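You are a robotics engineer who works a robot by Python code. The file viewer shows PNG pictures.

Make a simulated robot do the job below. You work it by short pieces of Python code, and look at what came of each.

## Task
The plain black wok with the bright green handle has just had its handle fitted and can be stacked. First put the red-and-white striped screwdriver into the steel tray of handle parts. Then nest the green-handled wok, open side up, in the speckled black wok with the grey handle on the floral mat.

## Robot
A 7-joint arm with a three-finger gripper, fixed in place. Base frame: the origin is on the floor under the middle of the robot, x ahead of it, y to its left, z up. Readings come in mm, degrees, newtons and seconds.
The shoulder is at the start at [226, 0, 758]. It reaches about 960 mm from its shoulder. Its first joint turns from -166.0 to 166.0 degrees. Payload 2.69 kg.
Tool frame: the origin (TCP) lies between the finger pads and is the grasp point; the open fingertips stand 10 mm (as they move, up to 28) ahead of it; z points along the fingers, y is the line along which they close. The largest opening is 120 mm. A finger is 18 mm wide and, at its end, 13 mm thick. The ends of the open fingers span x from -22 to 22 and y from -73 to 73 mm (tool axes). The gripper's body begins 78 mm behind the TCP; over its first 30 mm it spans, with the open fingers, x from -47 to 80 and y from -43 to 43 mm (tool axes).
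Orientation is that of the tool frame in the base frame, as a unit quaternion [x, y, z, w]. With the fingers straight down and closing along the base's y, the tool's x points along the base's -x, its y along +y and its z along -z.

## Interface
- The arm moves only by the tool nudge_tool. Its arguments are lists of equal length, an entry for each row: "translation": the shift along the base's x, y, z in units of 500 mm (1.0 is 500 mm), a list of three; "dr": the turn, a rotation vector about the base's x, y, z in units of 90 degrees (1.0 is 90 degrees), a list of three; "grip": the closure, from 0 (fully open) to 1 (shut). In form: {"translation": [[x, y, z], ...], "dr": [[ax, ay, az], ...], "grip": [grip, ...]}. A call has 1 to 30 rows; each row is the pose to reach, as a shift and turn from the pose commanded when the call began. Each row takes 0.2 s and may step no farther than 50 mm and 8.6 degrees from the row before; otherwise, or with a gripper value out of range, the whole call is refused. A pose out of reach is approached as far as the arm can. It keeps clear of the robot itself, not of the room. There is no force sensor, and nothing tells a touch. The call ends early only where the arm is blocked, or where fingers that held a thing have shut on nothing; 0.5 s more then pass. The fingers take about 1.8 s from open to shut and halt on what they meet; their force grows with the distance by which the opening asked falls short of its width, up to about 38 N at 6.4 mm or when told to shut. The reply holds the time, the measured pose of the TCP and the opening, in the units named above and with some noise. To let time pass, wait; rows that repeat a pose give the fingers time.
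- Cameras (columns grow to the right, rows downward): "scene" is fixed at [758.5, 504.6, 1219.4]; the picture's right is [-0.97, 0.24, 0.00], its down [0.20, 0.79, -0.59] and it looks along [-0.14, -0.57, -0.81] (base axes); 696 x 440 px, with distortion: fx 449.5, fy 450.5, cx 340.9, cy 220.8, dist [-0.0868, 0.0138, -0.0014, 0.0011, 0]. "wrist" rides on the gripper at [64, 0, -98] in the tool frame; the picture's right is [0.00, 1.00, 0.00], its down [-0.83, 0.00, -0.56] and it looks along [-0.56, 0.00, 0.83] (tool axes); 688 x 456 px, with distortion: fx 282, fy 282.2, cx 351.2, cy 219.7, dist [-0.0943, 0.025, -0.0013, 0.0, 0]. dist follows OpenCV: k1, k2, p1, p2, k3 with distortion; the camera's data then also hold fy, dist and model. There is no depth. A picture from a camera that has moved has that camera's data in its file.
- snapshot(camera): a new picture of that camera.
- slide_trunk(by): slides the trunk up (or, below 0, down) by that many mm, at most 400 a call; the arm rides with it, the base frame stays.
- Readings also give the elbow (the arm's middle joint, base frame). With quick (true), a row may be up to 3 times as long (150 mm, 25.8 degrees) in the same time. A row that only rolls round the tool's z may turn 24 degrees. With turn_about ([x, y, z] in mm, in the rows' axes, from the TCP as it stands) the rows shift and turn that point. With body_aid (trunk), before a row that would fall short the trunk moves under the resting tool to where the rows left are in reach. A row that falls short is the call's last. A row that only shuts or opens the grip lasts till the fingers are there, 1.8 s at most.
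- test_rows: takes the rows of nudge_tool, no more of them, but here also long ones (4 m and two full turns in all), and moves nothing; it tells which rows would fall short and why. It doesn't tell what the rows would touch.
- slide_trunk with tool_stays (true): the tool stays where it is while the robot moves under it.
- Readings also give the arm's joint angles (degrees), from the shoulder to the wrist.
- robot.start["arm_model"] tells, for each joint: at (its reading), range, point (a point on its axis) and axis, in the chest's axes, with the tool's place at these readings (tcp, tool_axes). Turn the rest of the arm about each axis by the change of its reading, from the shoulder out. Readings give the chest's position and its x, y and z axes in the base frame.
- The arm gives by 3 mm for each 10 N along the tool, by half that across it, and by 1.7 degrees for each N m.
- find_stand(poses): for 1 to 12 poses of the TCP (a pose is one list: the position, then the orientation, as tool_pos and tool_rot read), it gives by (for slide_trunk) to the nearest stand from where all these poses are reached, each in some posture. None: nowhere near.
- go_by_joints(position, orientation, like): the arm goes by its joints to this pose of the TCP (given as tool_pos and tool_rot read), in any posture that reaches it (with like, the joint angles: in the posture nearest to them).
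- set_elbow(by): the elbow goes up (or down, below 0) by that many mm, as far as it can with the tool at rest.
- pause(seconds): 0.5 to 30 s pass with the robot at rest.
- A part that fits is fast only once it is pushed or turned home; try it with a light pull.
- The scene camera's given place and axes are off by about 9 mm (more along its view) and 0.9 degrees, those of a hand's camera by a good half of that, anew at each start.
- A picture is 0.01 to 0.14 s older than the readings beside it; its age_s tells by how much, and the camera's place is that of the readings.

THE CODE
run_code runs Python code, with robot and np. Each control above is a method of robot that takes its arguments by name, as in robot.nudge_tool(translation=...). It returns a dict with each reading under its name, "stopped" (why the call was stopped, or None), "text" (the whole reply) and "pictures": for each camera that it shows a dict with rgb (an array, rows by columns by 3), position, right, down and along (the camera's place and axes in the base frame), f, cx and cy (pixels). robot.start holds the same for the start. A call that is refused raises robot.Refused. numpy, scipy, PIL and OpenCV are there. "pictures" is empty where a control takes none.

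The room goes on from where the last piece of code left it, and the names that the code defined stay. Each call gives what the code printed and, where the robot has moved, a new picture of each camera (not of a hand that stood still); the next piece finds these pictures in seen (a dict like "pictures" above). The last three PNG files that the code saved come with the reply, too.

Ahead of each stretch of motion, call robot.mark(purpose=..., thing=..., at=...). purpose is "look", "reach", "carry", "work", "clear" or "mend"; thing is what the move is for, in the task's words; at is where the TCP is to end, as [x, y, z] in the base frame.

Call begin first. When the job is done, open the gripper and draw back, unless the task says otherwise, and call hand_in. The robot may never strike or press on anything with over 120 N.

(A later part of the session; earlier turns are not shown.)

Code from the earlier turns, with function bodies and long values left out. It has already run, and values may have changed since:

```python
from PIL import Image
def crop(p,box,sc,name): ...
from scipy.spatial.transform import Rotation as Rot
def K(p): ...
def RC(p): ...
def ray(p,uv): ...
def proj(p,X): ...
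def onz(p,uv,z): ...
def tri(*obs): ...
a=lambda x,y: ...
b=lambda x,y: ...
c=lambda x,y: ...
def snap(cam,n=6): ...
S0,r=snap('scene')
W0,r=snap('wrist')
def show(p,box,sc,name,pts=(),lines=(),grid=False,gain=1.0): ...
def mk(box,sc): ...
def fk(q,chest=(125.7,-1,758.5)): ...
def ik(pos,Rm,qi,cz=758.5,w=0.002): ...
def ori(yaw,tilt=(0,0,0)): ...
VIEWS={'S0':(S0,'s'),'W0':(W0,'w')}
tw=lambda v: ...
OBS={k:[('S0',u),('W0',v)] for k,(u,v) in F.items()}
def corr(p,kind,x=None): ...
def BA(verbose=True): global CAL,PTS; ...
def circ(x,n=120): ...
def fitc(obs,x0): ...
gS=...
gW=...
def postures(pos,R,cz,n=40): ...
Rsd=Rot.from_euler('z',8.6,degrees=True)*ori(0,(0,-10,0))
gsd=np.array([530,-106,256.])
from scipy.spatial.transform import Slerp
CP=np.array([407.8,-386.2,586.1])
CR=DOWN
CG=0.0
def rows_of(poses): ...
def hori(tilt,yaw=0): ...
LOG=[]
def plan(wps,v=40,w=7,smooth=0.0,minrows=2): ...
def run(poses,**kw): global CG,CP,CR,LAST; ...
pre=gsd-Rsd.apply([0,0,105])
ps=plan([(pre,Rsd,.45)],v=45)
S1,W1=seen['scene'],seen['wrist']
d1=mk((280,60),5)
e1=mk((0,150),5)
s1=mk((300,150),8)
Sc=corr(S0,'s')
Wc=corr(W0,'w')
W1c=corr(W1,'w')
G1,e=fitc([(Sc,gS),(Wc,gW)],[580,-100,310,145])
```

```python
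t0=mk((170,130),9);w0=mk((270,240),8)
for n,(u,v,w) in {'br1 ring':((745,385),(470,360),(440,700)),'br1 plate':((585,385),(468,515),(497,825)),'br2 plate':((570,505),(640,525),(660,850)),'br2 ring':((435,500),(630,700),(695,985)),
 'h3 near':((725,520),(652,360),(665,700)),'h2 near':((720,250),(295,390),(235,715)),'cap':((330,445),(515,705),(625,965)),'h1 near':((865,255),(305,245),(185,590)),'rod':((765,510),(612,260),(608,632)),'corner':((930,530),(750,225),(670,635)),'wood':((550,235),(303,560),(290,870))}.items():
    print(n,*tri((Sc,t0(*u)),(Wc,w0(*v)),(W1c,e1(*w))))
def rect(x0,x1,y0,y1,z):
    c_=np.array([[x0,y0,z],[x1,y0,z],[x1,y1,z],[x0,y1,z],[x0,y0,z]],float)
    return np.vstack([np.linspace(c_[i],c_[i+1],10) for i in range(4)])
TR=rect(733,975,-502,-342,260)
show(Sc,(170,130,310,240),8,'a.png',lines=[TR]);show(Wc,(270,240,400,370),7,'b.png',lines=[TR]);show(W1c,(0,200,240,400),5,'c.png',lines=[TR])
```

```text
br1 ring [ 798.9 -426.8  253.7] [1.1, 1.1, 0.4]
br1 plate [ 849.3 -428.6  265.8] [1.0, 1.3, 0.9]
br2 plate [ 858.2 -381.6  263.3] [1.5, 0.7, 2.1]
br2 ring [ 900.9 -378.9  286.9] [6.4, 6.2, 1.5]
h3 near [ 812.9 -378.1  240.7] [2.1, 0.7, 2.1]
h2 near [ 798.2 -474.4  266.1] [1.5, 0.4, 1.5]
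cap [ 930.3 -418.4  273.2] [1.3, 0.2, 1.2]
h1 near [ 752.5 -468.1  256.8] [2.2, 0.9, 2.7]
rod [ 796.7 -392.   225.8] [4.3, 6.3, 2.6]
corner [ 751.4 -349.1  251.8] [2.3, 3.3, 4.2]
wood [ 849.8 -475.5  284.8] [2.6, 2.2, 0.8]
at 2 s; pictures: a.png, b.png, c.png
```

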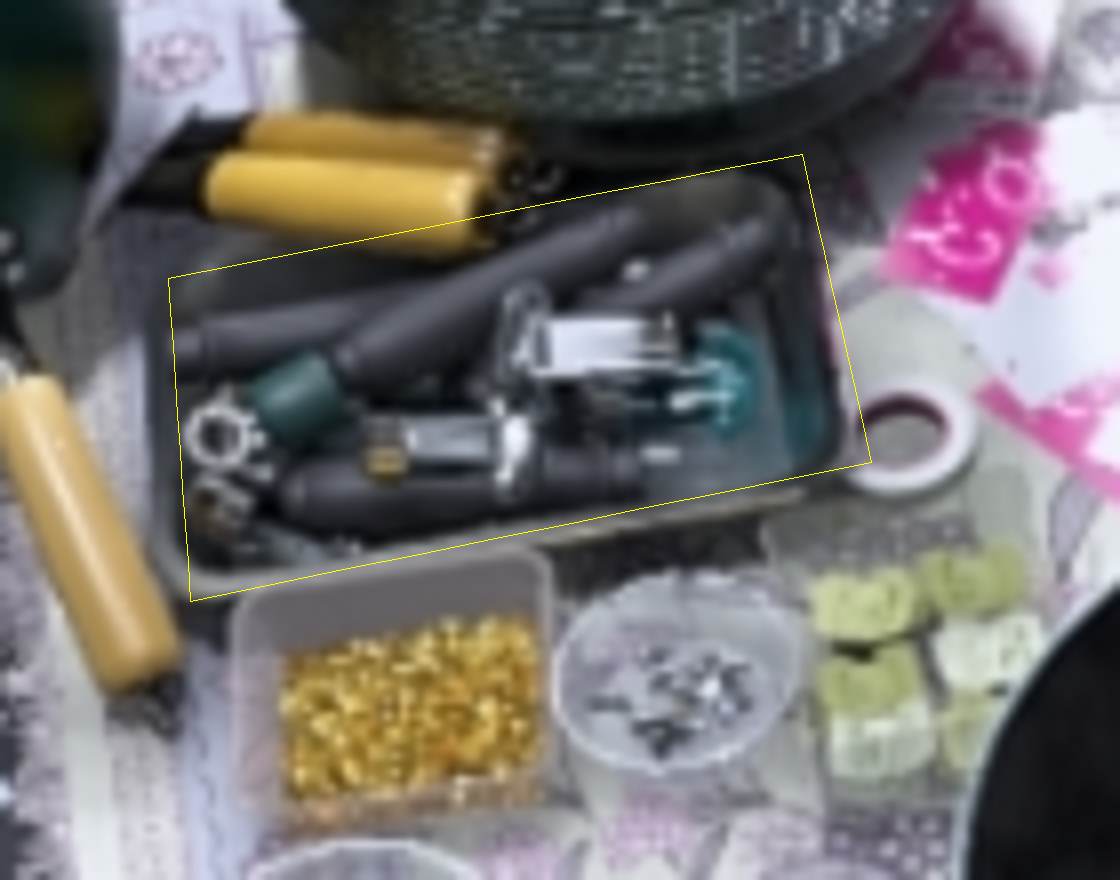

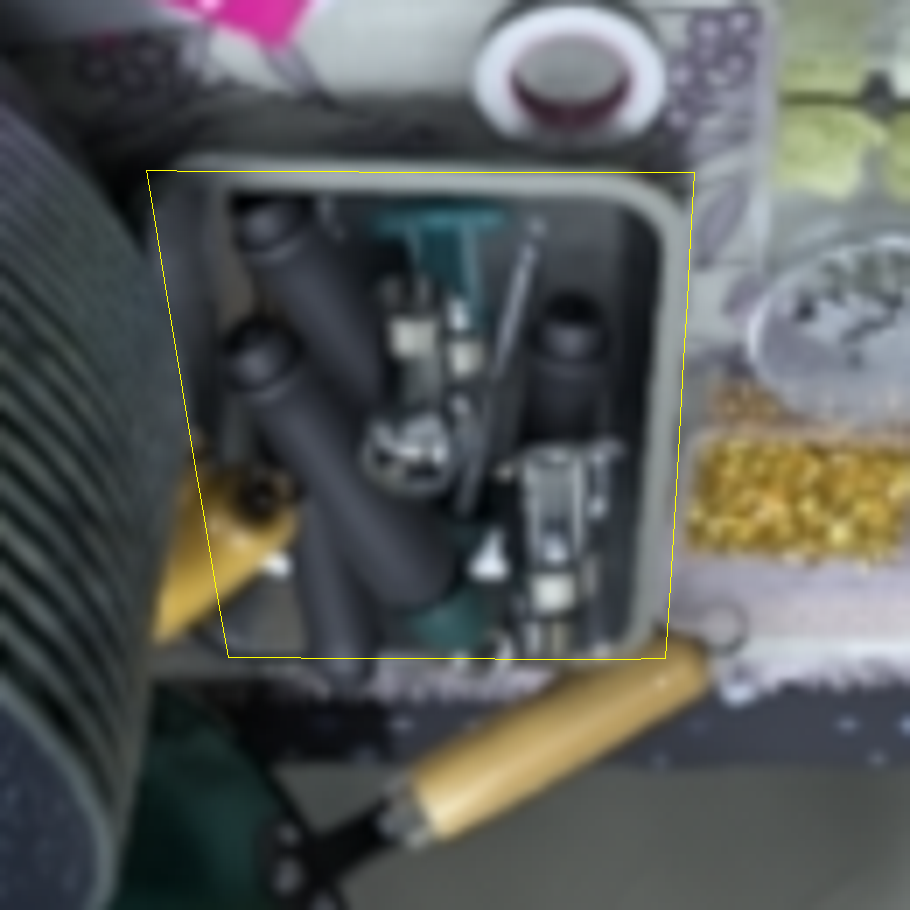

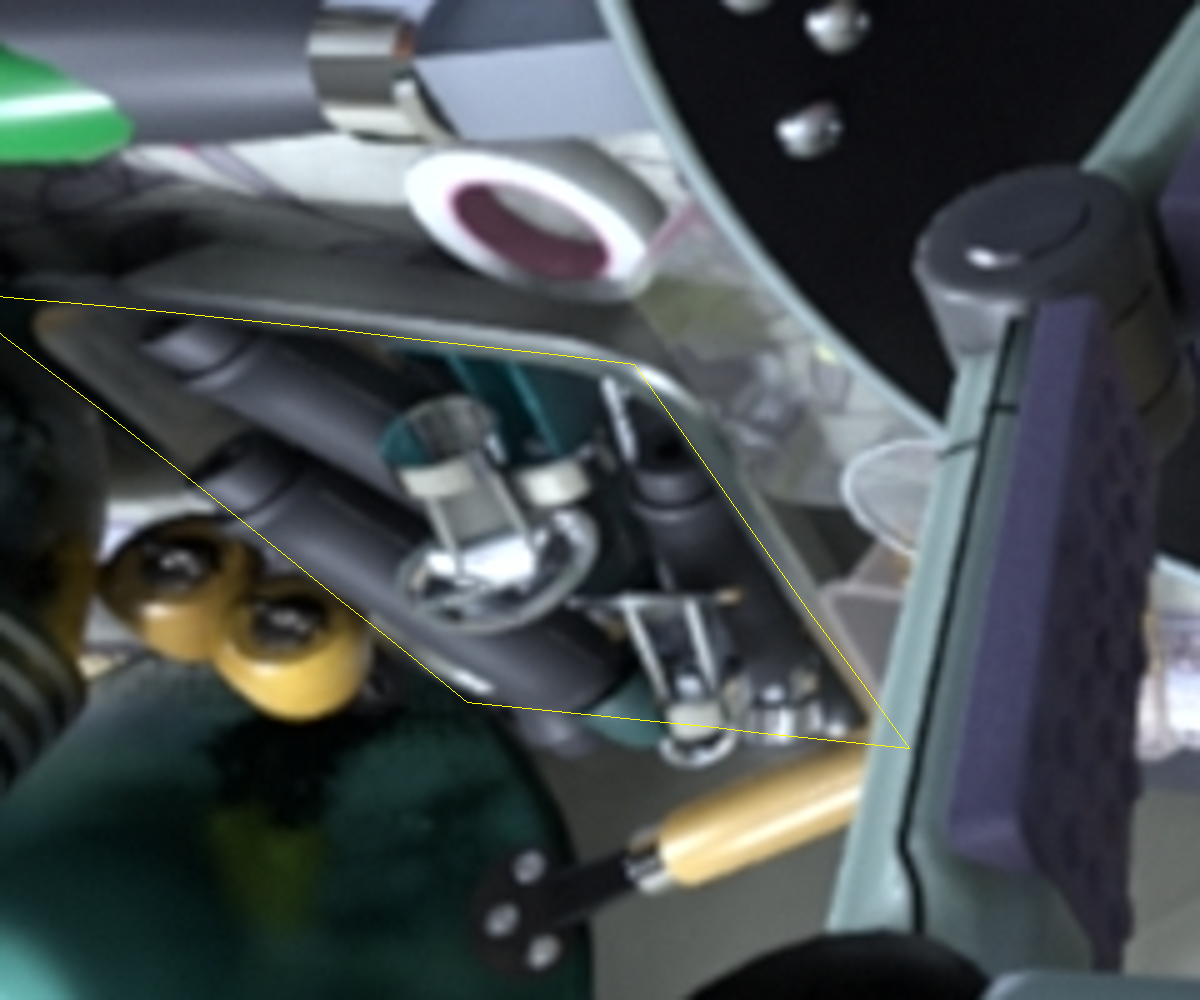

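```python
Rsd=Rot.from_euler('z',9.9,degrees=True)*ori(0,(0,-5,0))
gsd=np.array([526.3,-107.6,256.3])
robot.mark(purpose='reach',thing='red-and-white striped screwdriver',at=list(gsd))
ps=plan([(gsd,Rsd,.55)],v=32)+[(gsd,Rsd,1.0)]
r=run(ps)
```

```text
clock: 5.0
tool_pos: [525.5, -105.3, 256.1]
tool_rot: [-0.086, 0.995, 0.005, 0.044]
opening: 27.6
joint angles: [-43.2, 76.1, 129.9, 123.8, -48.5, -68.7, -104.9]
elbow: [495.3, 218.2, 648.7]
joints allow a turn about the tool's z of: [300.0, -100.0]
trunk travel left (down, up): [-335.0, 278.0]
chest position: [125.5, -0.6, 757.3]
chest axes: [[1.0, 0.0, 0.0], [0.0, 1.0, 0.0], [0.0, 0.0, 1.0]]
err [-0.8  2.3 -0.2] [ 0.1 -0.1 -0. ]
at 5 s; pictures: scene, wrist
```

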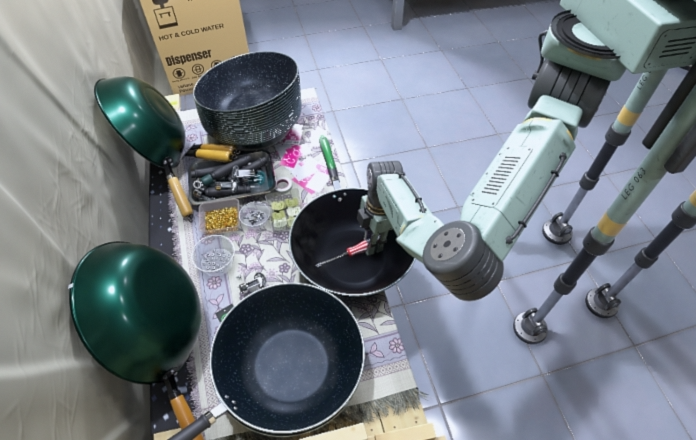

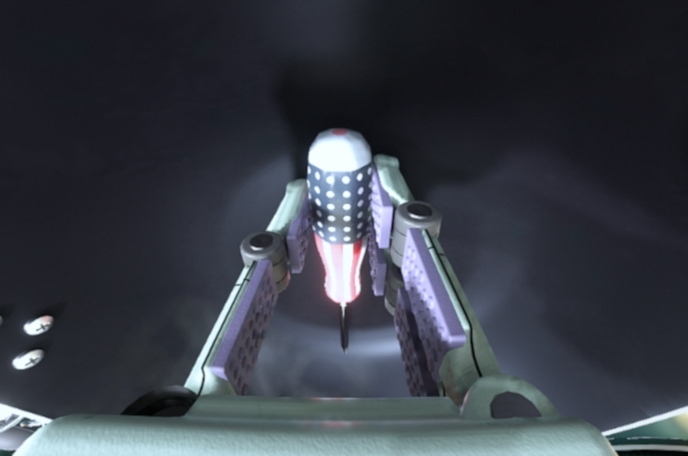

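```python
S2,W2=seen['scene'],seen['wrist']; R2=r
Rt=Rot.from_euler('z',-5,degrees=True)*ori(0,(0,-19,0))
Rm=Slerp([0,1],Rot.concatenate([Rsd,Rt]))(.25)
ps=plan([([528,-112,372],Rm,1),([778,-388,345],Rt,1)],v=42,smooth=1.0)
print(len(ps),robot.test_rows(**rows_of(ps))['text'])
robot.mark(purpose='carry',thing='red-and-white striped screwdriver',at=[788,-388,272])
r=run(ps)
```

```text
14 every row is in reach
clock: 8.3
tool_pos: [780.0, -386.1, 345.2]
tool_rot: [0.042, 0.986, -0.006, 0.163]
opening: 27.6
joint angles: [4.7, 78.7, 104.3, 66.7, -65.9, -66.8, -75.4]
elbow: [569.8, -63.2, 681.2]
joints allow a turn about the tool's z of: [250.0, -120.0]
trunk travel left (down, up): [-335.0, 278.0]
chest position: [125.5, -0.6, 757.5]
chest axes: [[1.0, 0.0, 0.0], [0.0, 1.0, 0.0], [0.0, 0.0, 1.0]]
err [2.  1.9 0.2] [0.1 0.2 0.1]
at 8 s; pictures: scene, wrist
```

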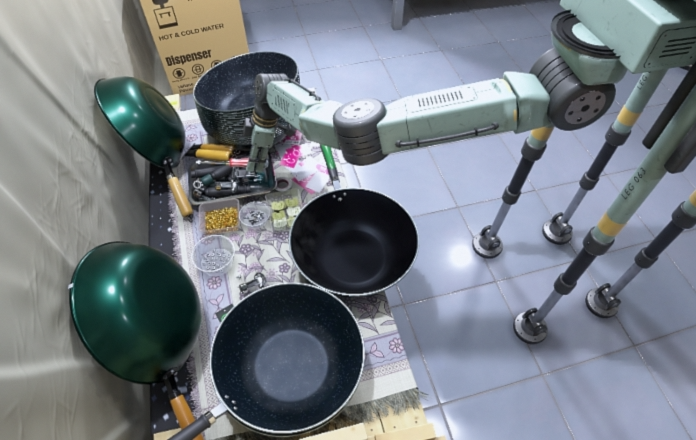

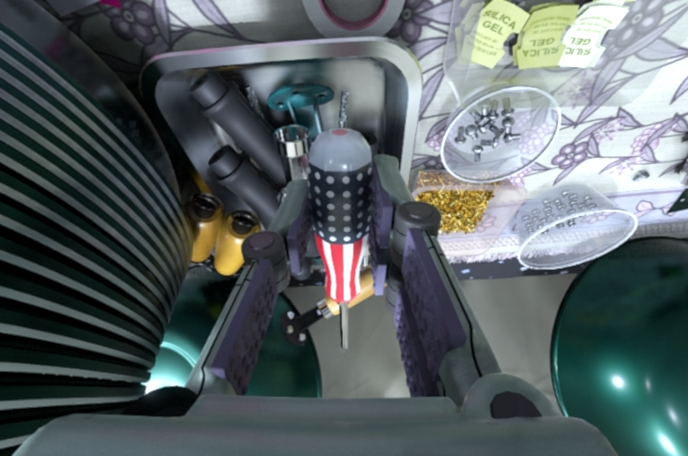

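```python
S3,W3=seen['scene'],seen['wrist']; R3=r
W3c=corr(W3,'w');S3c=corr(S3,'s')
TR=rect(738,985,-508,-346,256)
show(W3c,(130,0,470,300),4,'a.png',lines=[TR],gain=1.3,pts=[[798.9,-426.8,253.7],[752.5,-468.1,256.8],[798.2,-474.4,266.1],PTS['teal']])
show(S3c,(180,60,340,220),7,'b.png',gain=1.3)
show(W1c,(40,250,190,370),8,'c.png',gain=1.3)
```

```text
at 8 s; pictures: a.png, b.png, c.png
```

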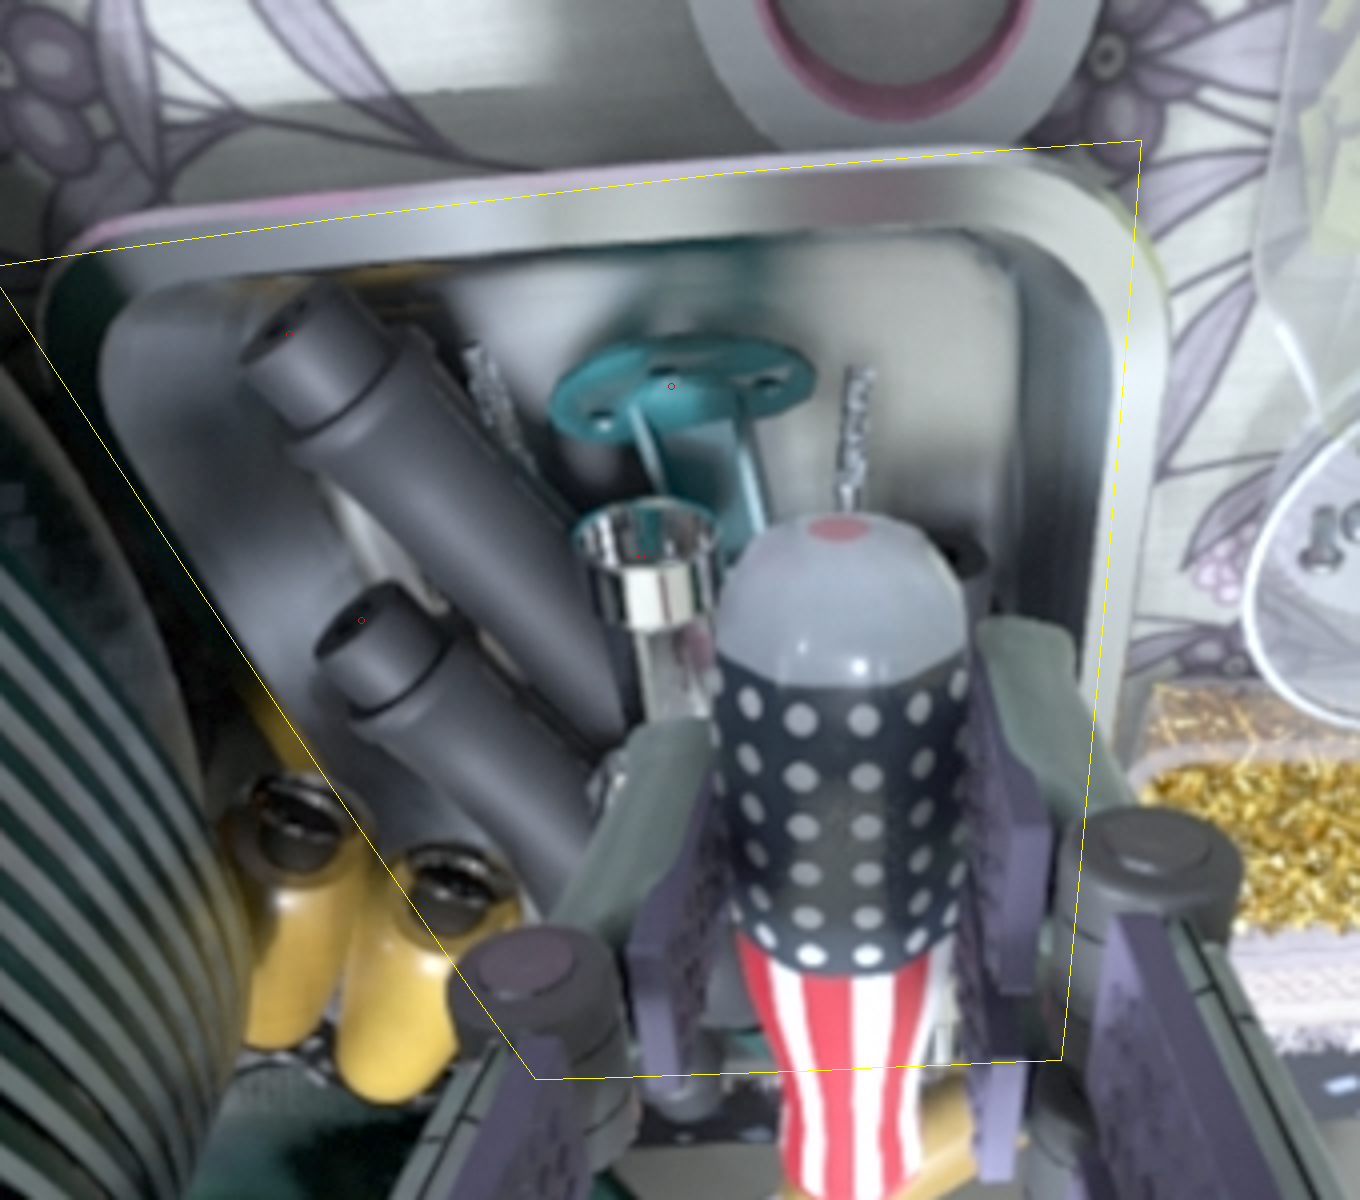

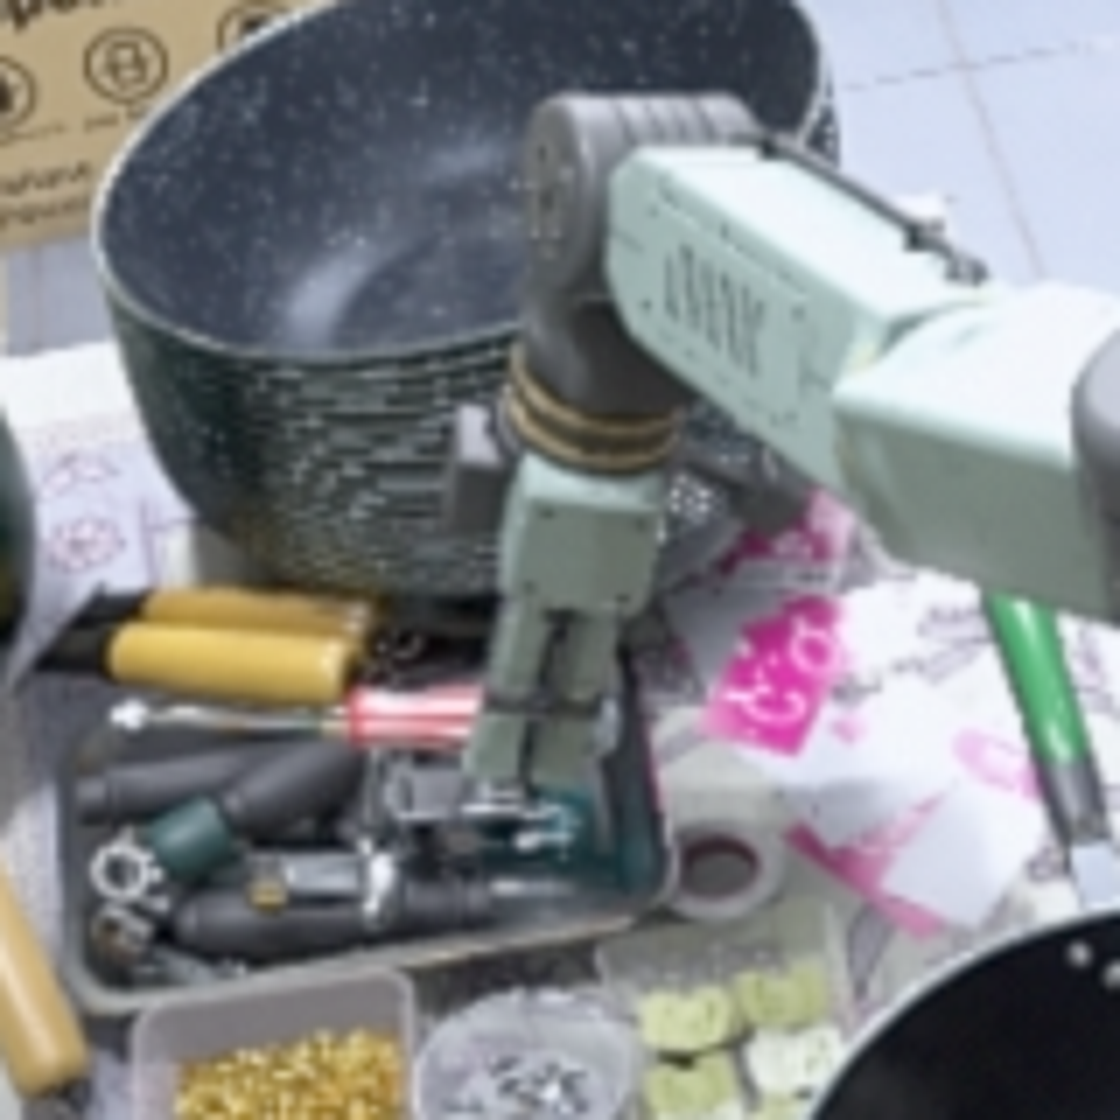

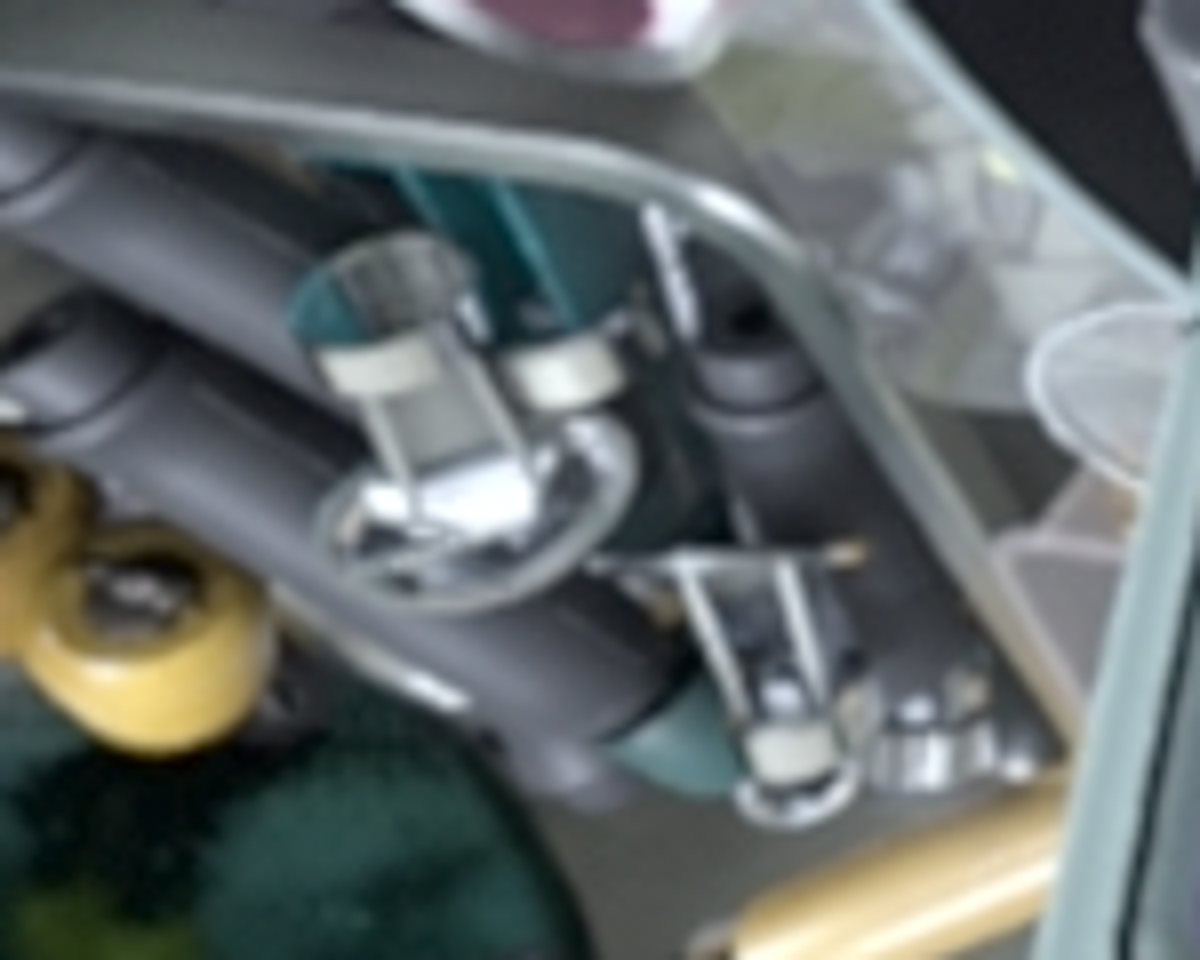

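```python
w3=mk((130,0),4);s3=mk((180,60),7)
print(onz(W3c,w3(1015,400),222),onz(W3c,w3(1112,400),256),onz(W3c,w3(860,228),256))
tip,e=tri((W3c,(345,348)),(S3c,s3(108,717)));print(tip,e)
Rr=Rot.from_quat(R3['tool_rot']); tipT=Rr.inv().apply(tip-R3['tool_pos']);print('tip in tool',tipT)
Rp=Rot.from_euler('z',-9,degrees=True)*ori(0,(0,-24,0))
ctr=np.array([789,-387,261.]); gp=ctr-Rp.apply([0,0,16])-np.array([1.5,1.9,0])
print(gp,'tip',gp+Rp.apply(tipT))
robot.mark(purpose='carry',thing='red-and-white striped screwdriver',at=list(gp))
r=run(plan([(gp,Rp,1)],v=18))
```

```text
[ 792.93519477 -359.54519827  222.        ] [ 774.56519177 -347.45977652  256.        ] [ 746.42847218 -383.35585578  256.        ]
[ 939.8 -401.2  360.3] [0.8, 0.8]
tip in tool [-156.8288527    -1.47740677   37.34418603]
[ 781.07233536 -387.88195793  275.61672732] tip [ 937.34985308 -414.12970794  305.28915688]
clock: 9.8
tool_pos: [780.3, -387.5, 274.7]
tool_rot: [0.078, 0.975, -0.016, 0.206]
opening: 27.6
joint angles: [5.9, 73.0, 108.9, 63.4, -56.8, -58.0, -77.0]
elbow: [562.3, -66.6, 640.1]
joints allow a turn about the tool's z of: [250.0, -120.0]
trunk travel left (down, up): [-335.0, 278.0]
chest position: [125.5, -0.6, 757.5]
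chest axes: [[1.0, 0.0, -0.0001], [0.0, 1.0, 0.0], [0.0001, 0.0, 1.0]]
err [-0.8  0.4 -0.9] [ 0.1  0.1 -0.1]
at 10 s; pictures: scene, wrist
```

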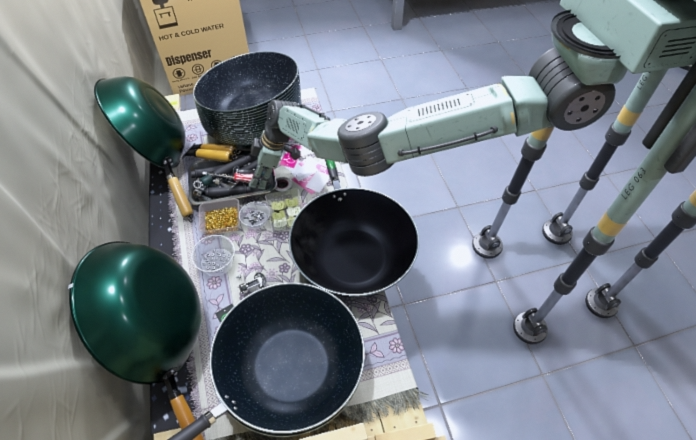

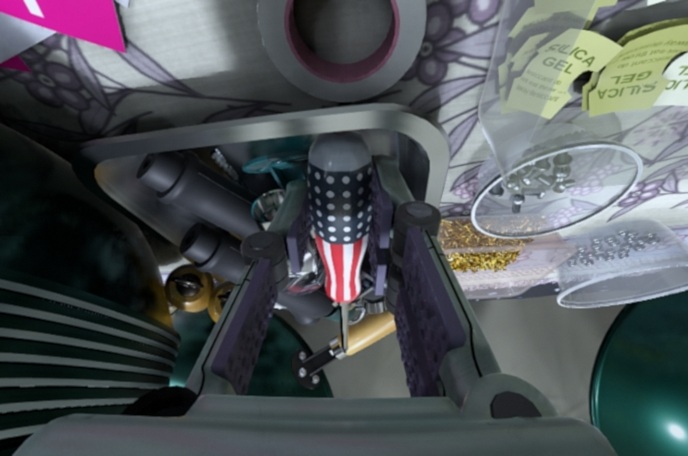

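```python
S4,W4=seen['scene'],seen['wrist']; R4=r
S1c=corr(S1,'s');S4c=corr(S4,'s')
def boxl(x0,x1,y0,y1,z0,z1,r):
    Rr=Rot.from_quat(r['tool_rot']);p=np.array(r['tool_pos']);L=[]
    for z in(z0,z1): L.append(Rr.apply(rect(x0,x1,y0,y1,z))+p)
    for x in(x0,x1):
        for y in(y0,y1): L.append(Rr.apply([[x,y,z0],[x,y,z1]])+p)
    return L
show(S1c,(350,150,420,240),12,'a.png',gain=1.5,lines=boxl(-47,-28,-17,17,-118,-88,LOG[0]))
show(S3c,(230,100,300,190),12,'b.png',gain=1.7,lines=boxl(-47,-28,-17,17,-118,-88,R3))
show(S4c,(180,100,320,220),9,'c.png',gain=1.5)
```

```text
at 10 s; pictures: a.png, b.png, c.png
```

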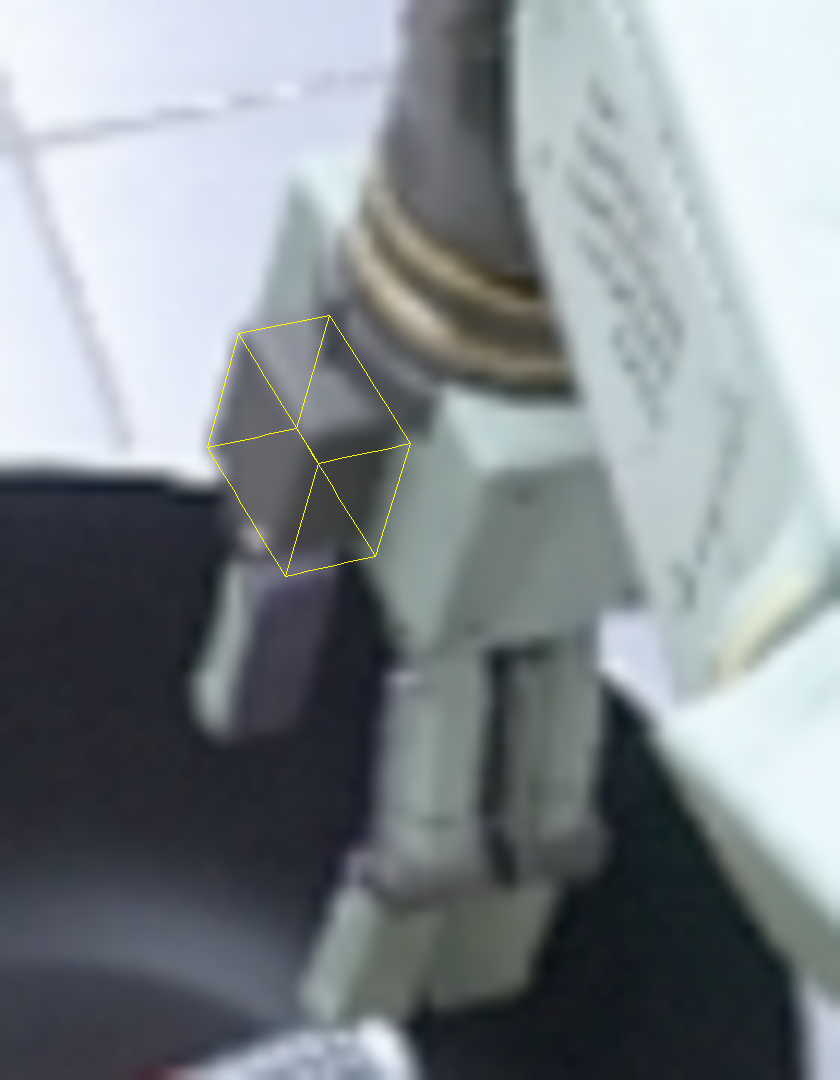

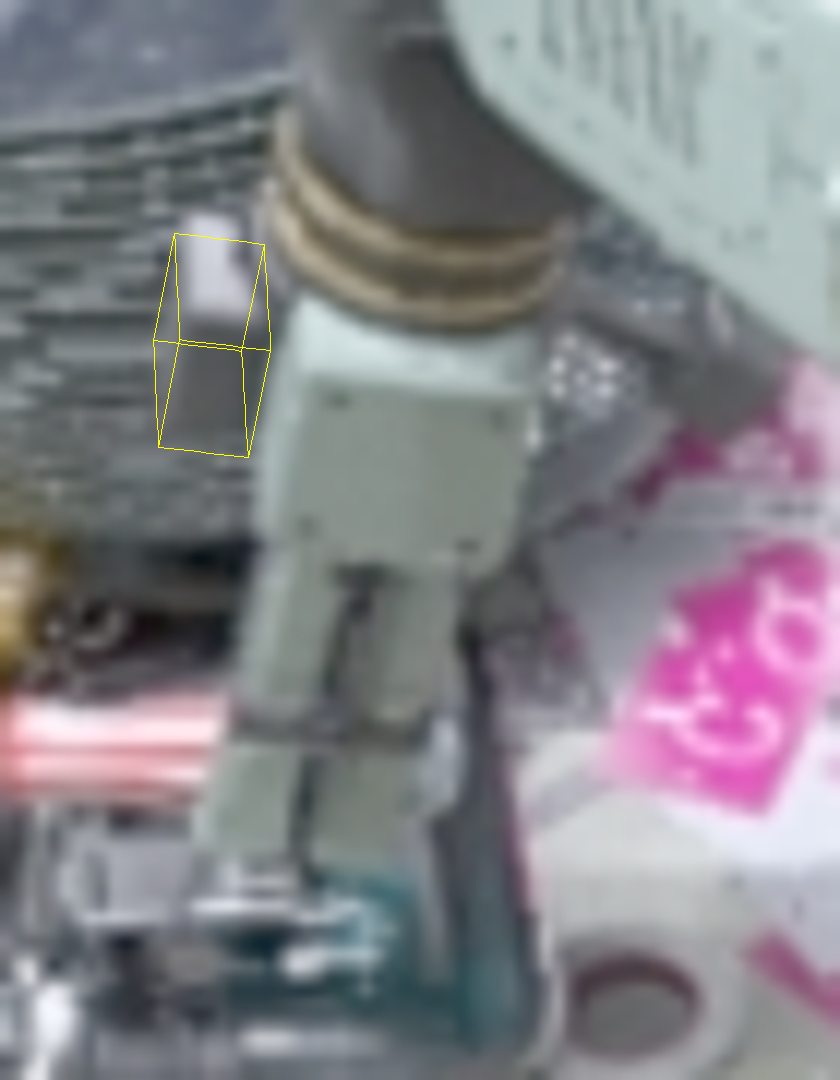

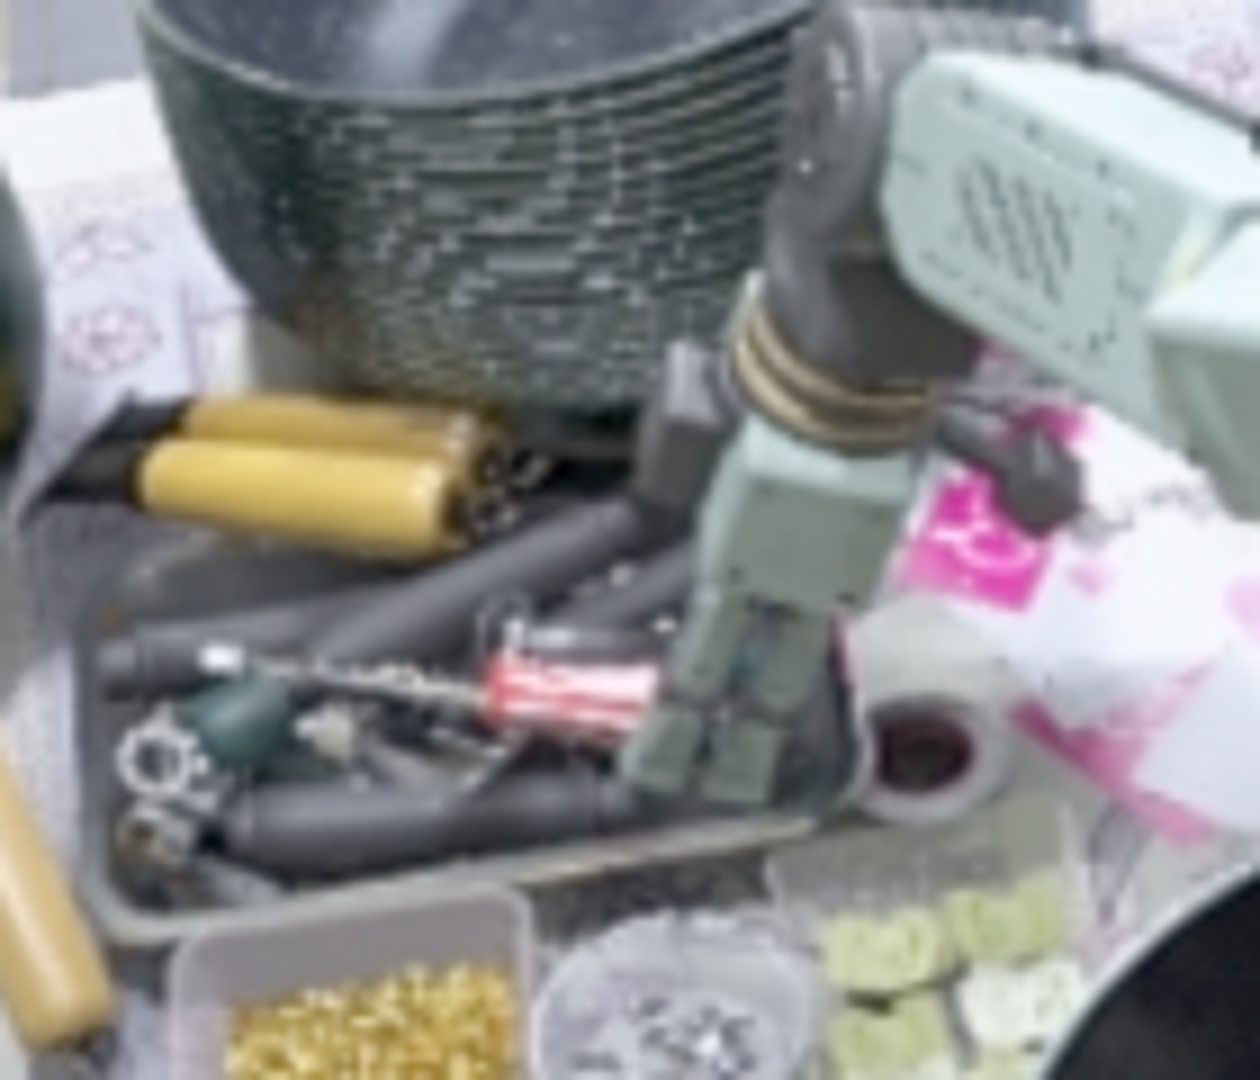

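```python
def side(ps,box,sc,name,gain=1.4,vert=True):
    ims=[]
    for p in ps:
        im=Image.fromarray((255*(p['rgb']/255.)**(1/gain)).astype(np.uint8)).crop(box); ims.append(np.array(im.resize((im.width*sc,im.height*sc),Image.LANCZOS)))
    Image.fromarray(np.vstack(ims) if vert else np.hstack(ims)).save(name)
side([S3,S4],(185,160,285,208),13,'a.png')
W4c=corr(W4,'w')
show(W4c,(230,140,450,380),5,'b.png',gain=1.6,pts=[[798.9,-426.8,253.7],[849,-428.6,266],[858,-381.6,263],[905,-383,272],[930,-418,273]])
```

```text
at 10 s; pictures: a.png, b.png
```

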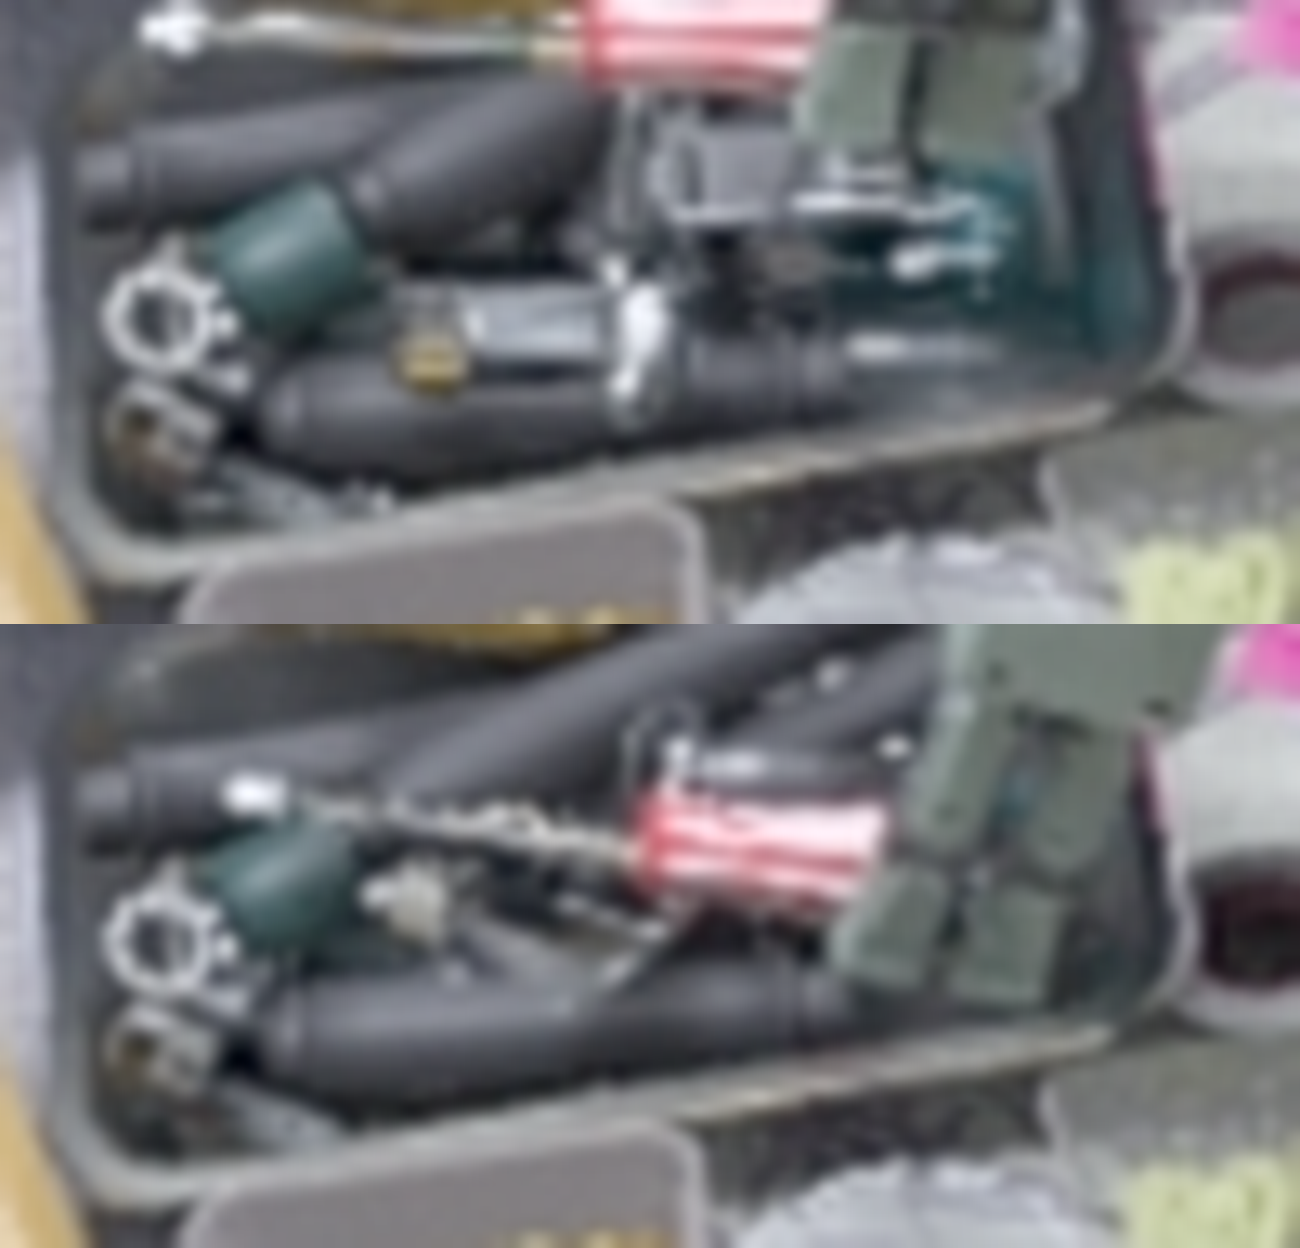

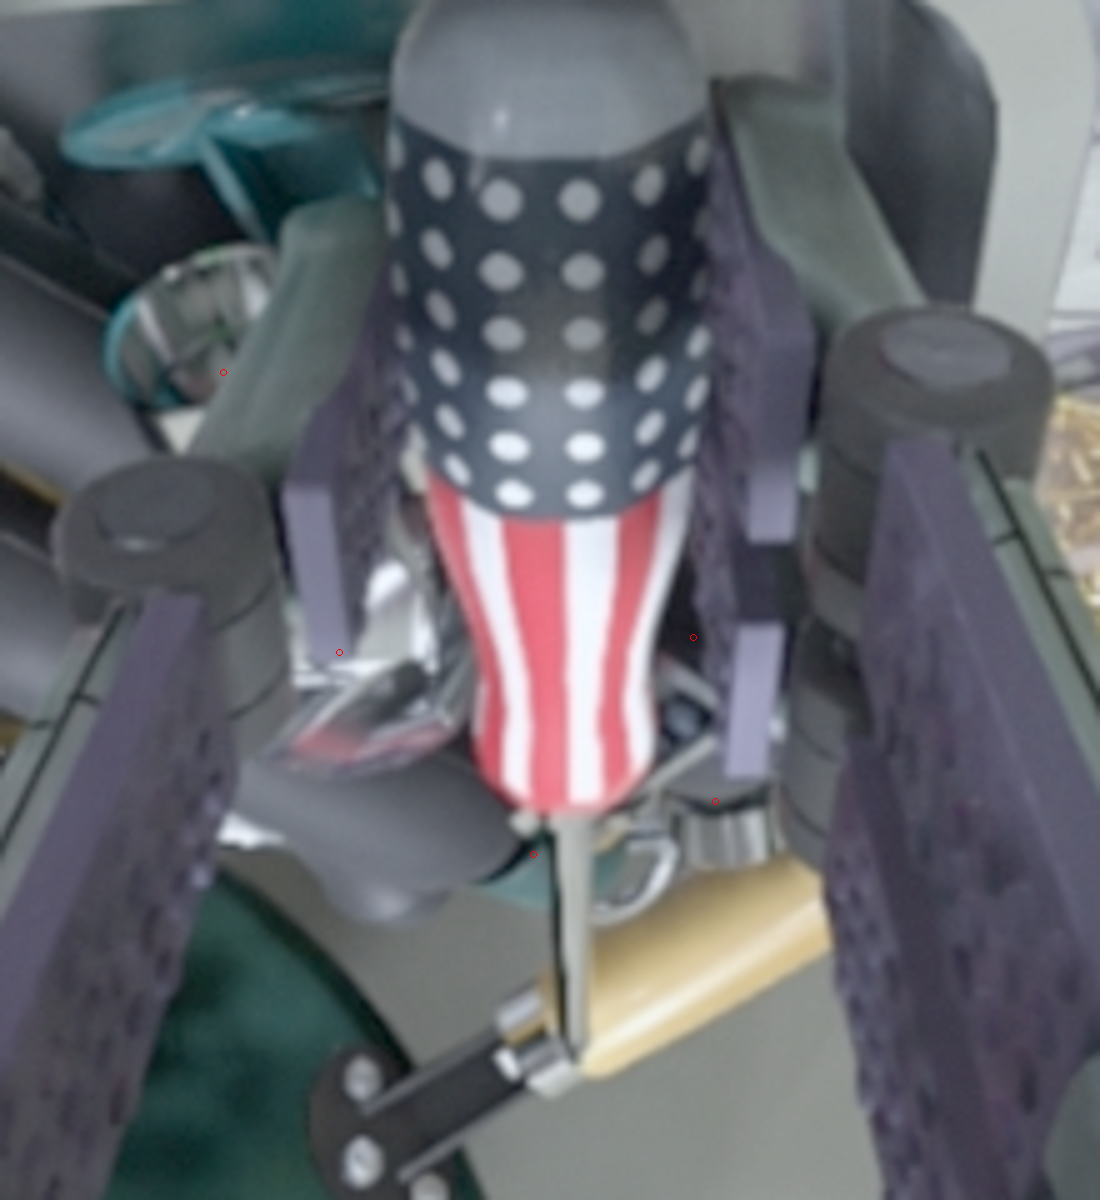

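```python
def ringsL(p0,p1,prof):
    p0=np.array(p0,float);d=np.array(p1)-p0;d/=np.linalg.norm(d);u=np.cross(d,[0,0,1]);u/=np.linalg.norm(u);v=np.cross(u,d);t=np.linspace(0,2*np.pi,30)
    return [p0+d*s+r_*(np.outer(np.cos(t),u)+np.outer(np.sin(t),v)) for s,r_ in prof]
HL=ringsL([581,-283,304],[580,-449,324],[(-5,11.5),(5,11.5),(30,13),(60,14.5),(100,15),(140,14),(160,10)])
show(Wc,(295,195,445,240),9,'a.png',lines=HL);show(W1c,(0,180,140,250),9,'b.png',lines=HL);show(Sc,(305,125,355,200),12,'c.png',lines=HL)
Rh=hori(49); pc=np.array([581,-312,308.]); gh=pc-Rh.apply([0,0,10]); preh=gh+[0,-22,60]
up=gp+[-22,3,70]
CG0=CG; CG=.66
ps=plan([(up,Rp,.66),(preh,Rh,.45)],v=40,w=7.5,smooth=.8)
CG=CG0
print(len(ps),robot.test_rows(**rows_of(ps+[(gh,Rh,.5)]))['text'])
for p,R_,g in ps: print(p.round(),(p-R_.apply([0,0,236])).round())
```

```text
18 every row is in reach
[ 776. -387.  292.] [ 681. -372.  508.]
[ 766. -386.  322.] [ 671. -371.  538.]
[ 754. -384.  344.] [ 665. -372.  562.]
[ 742. -381.  348.] [ 667. -378.  572.]
[ 730. -378.  350.] [ 668. -386.  578.]
[ 717. -375.  352.] [ 669. -395.  583.]
[ 705. -372.  354.] [ 669. -405.  585.]
[ 693. -369.  356.] [ 667. -416.  586.]
[ 681. -366.  358.] [ 665. -427.  586.]
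[ 668. -363.  360.] [ 660. -440.  583.]
[ 656. -360.  362.] [ 655. -452.  580.]
[ 644. -357.  364.] [ 647. -465.  574.]
[ 631. -354.  366.] [ 638. -477.  568.]
[ 619. -351.  368.] [ 627. -489.  560.]
[ 607. -348.  370.] [ 614. -500.  551.]
[ 595. -345.  372.] [ 599. -510.  541.]
[ 585. -343.  374.] [ 587. -517.  533.]
[ 581. -342.  375.] [ 581. -520.  529.]
at 10 s; pictures: scene, wrist, a.png, b.png, c.png
```

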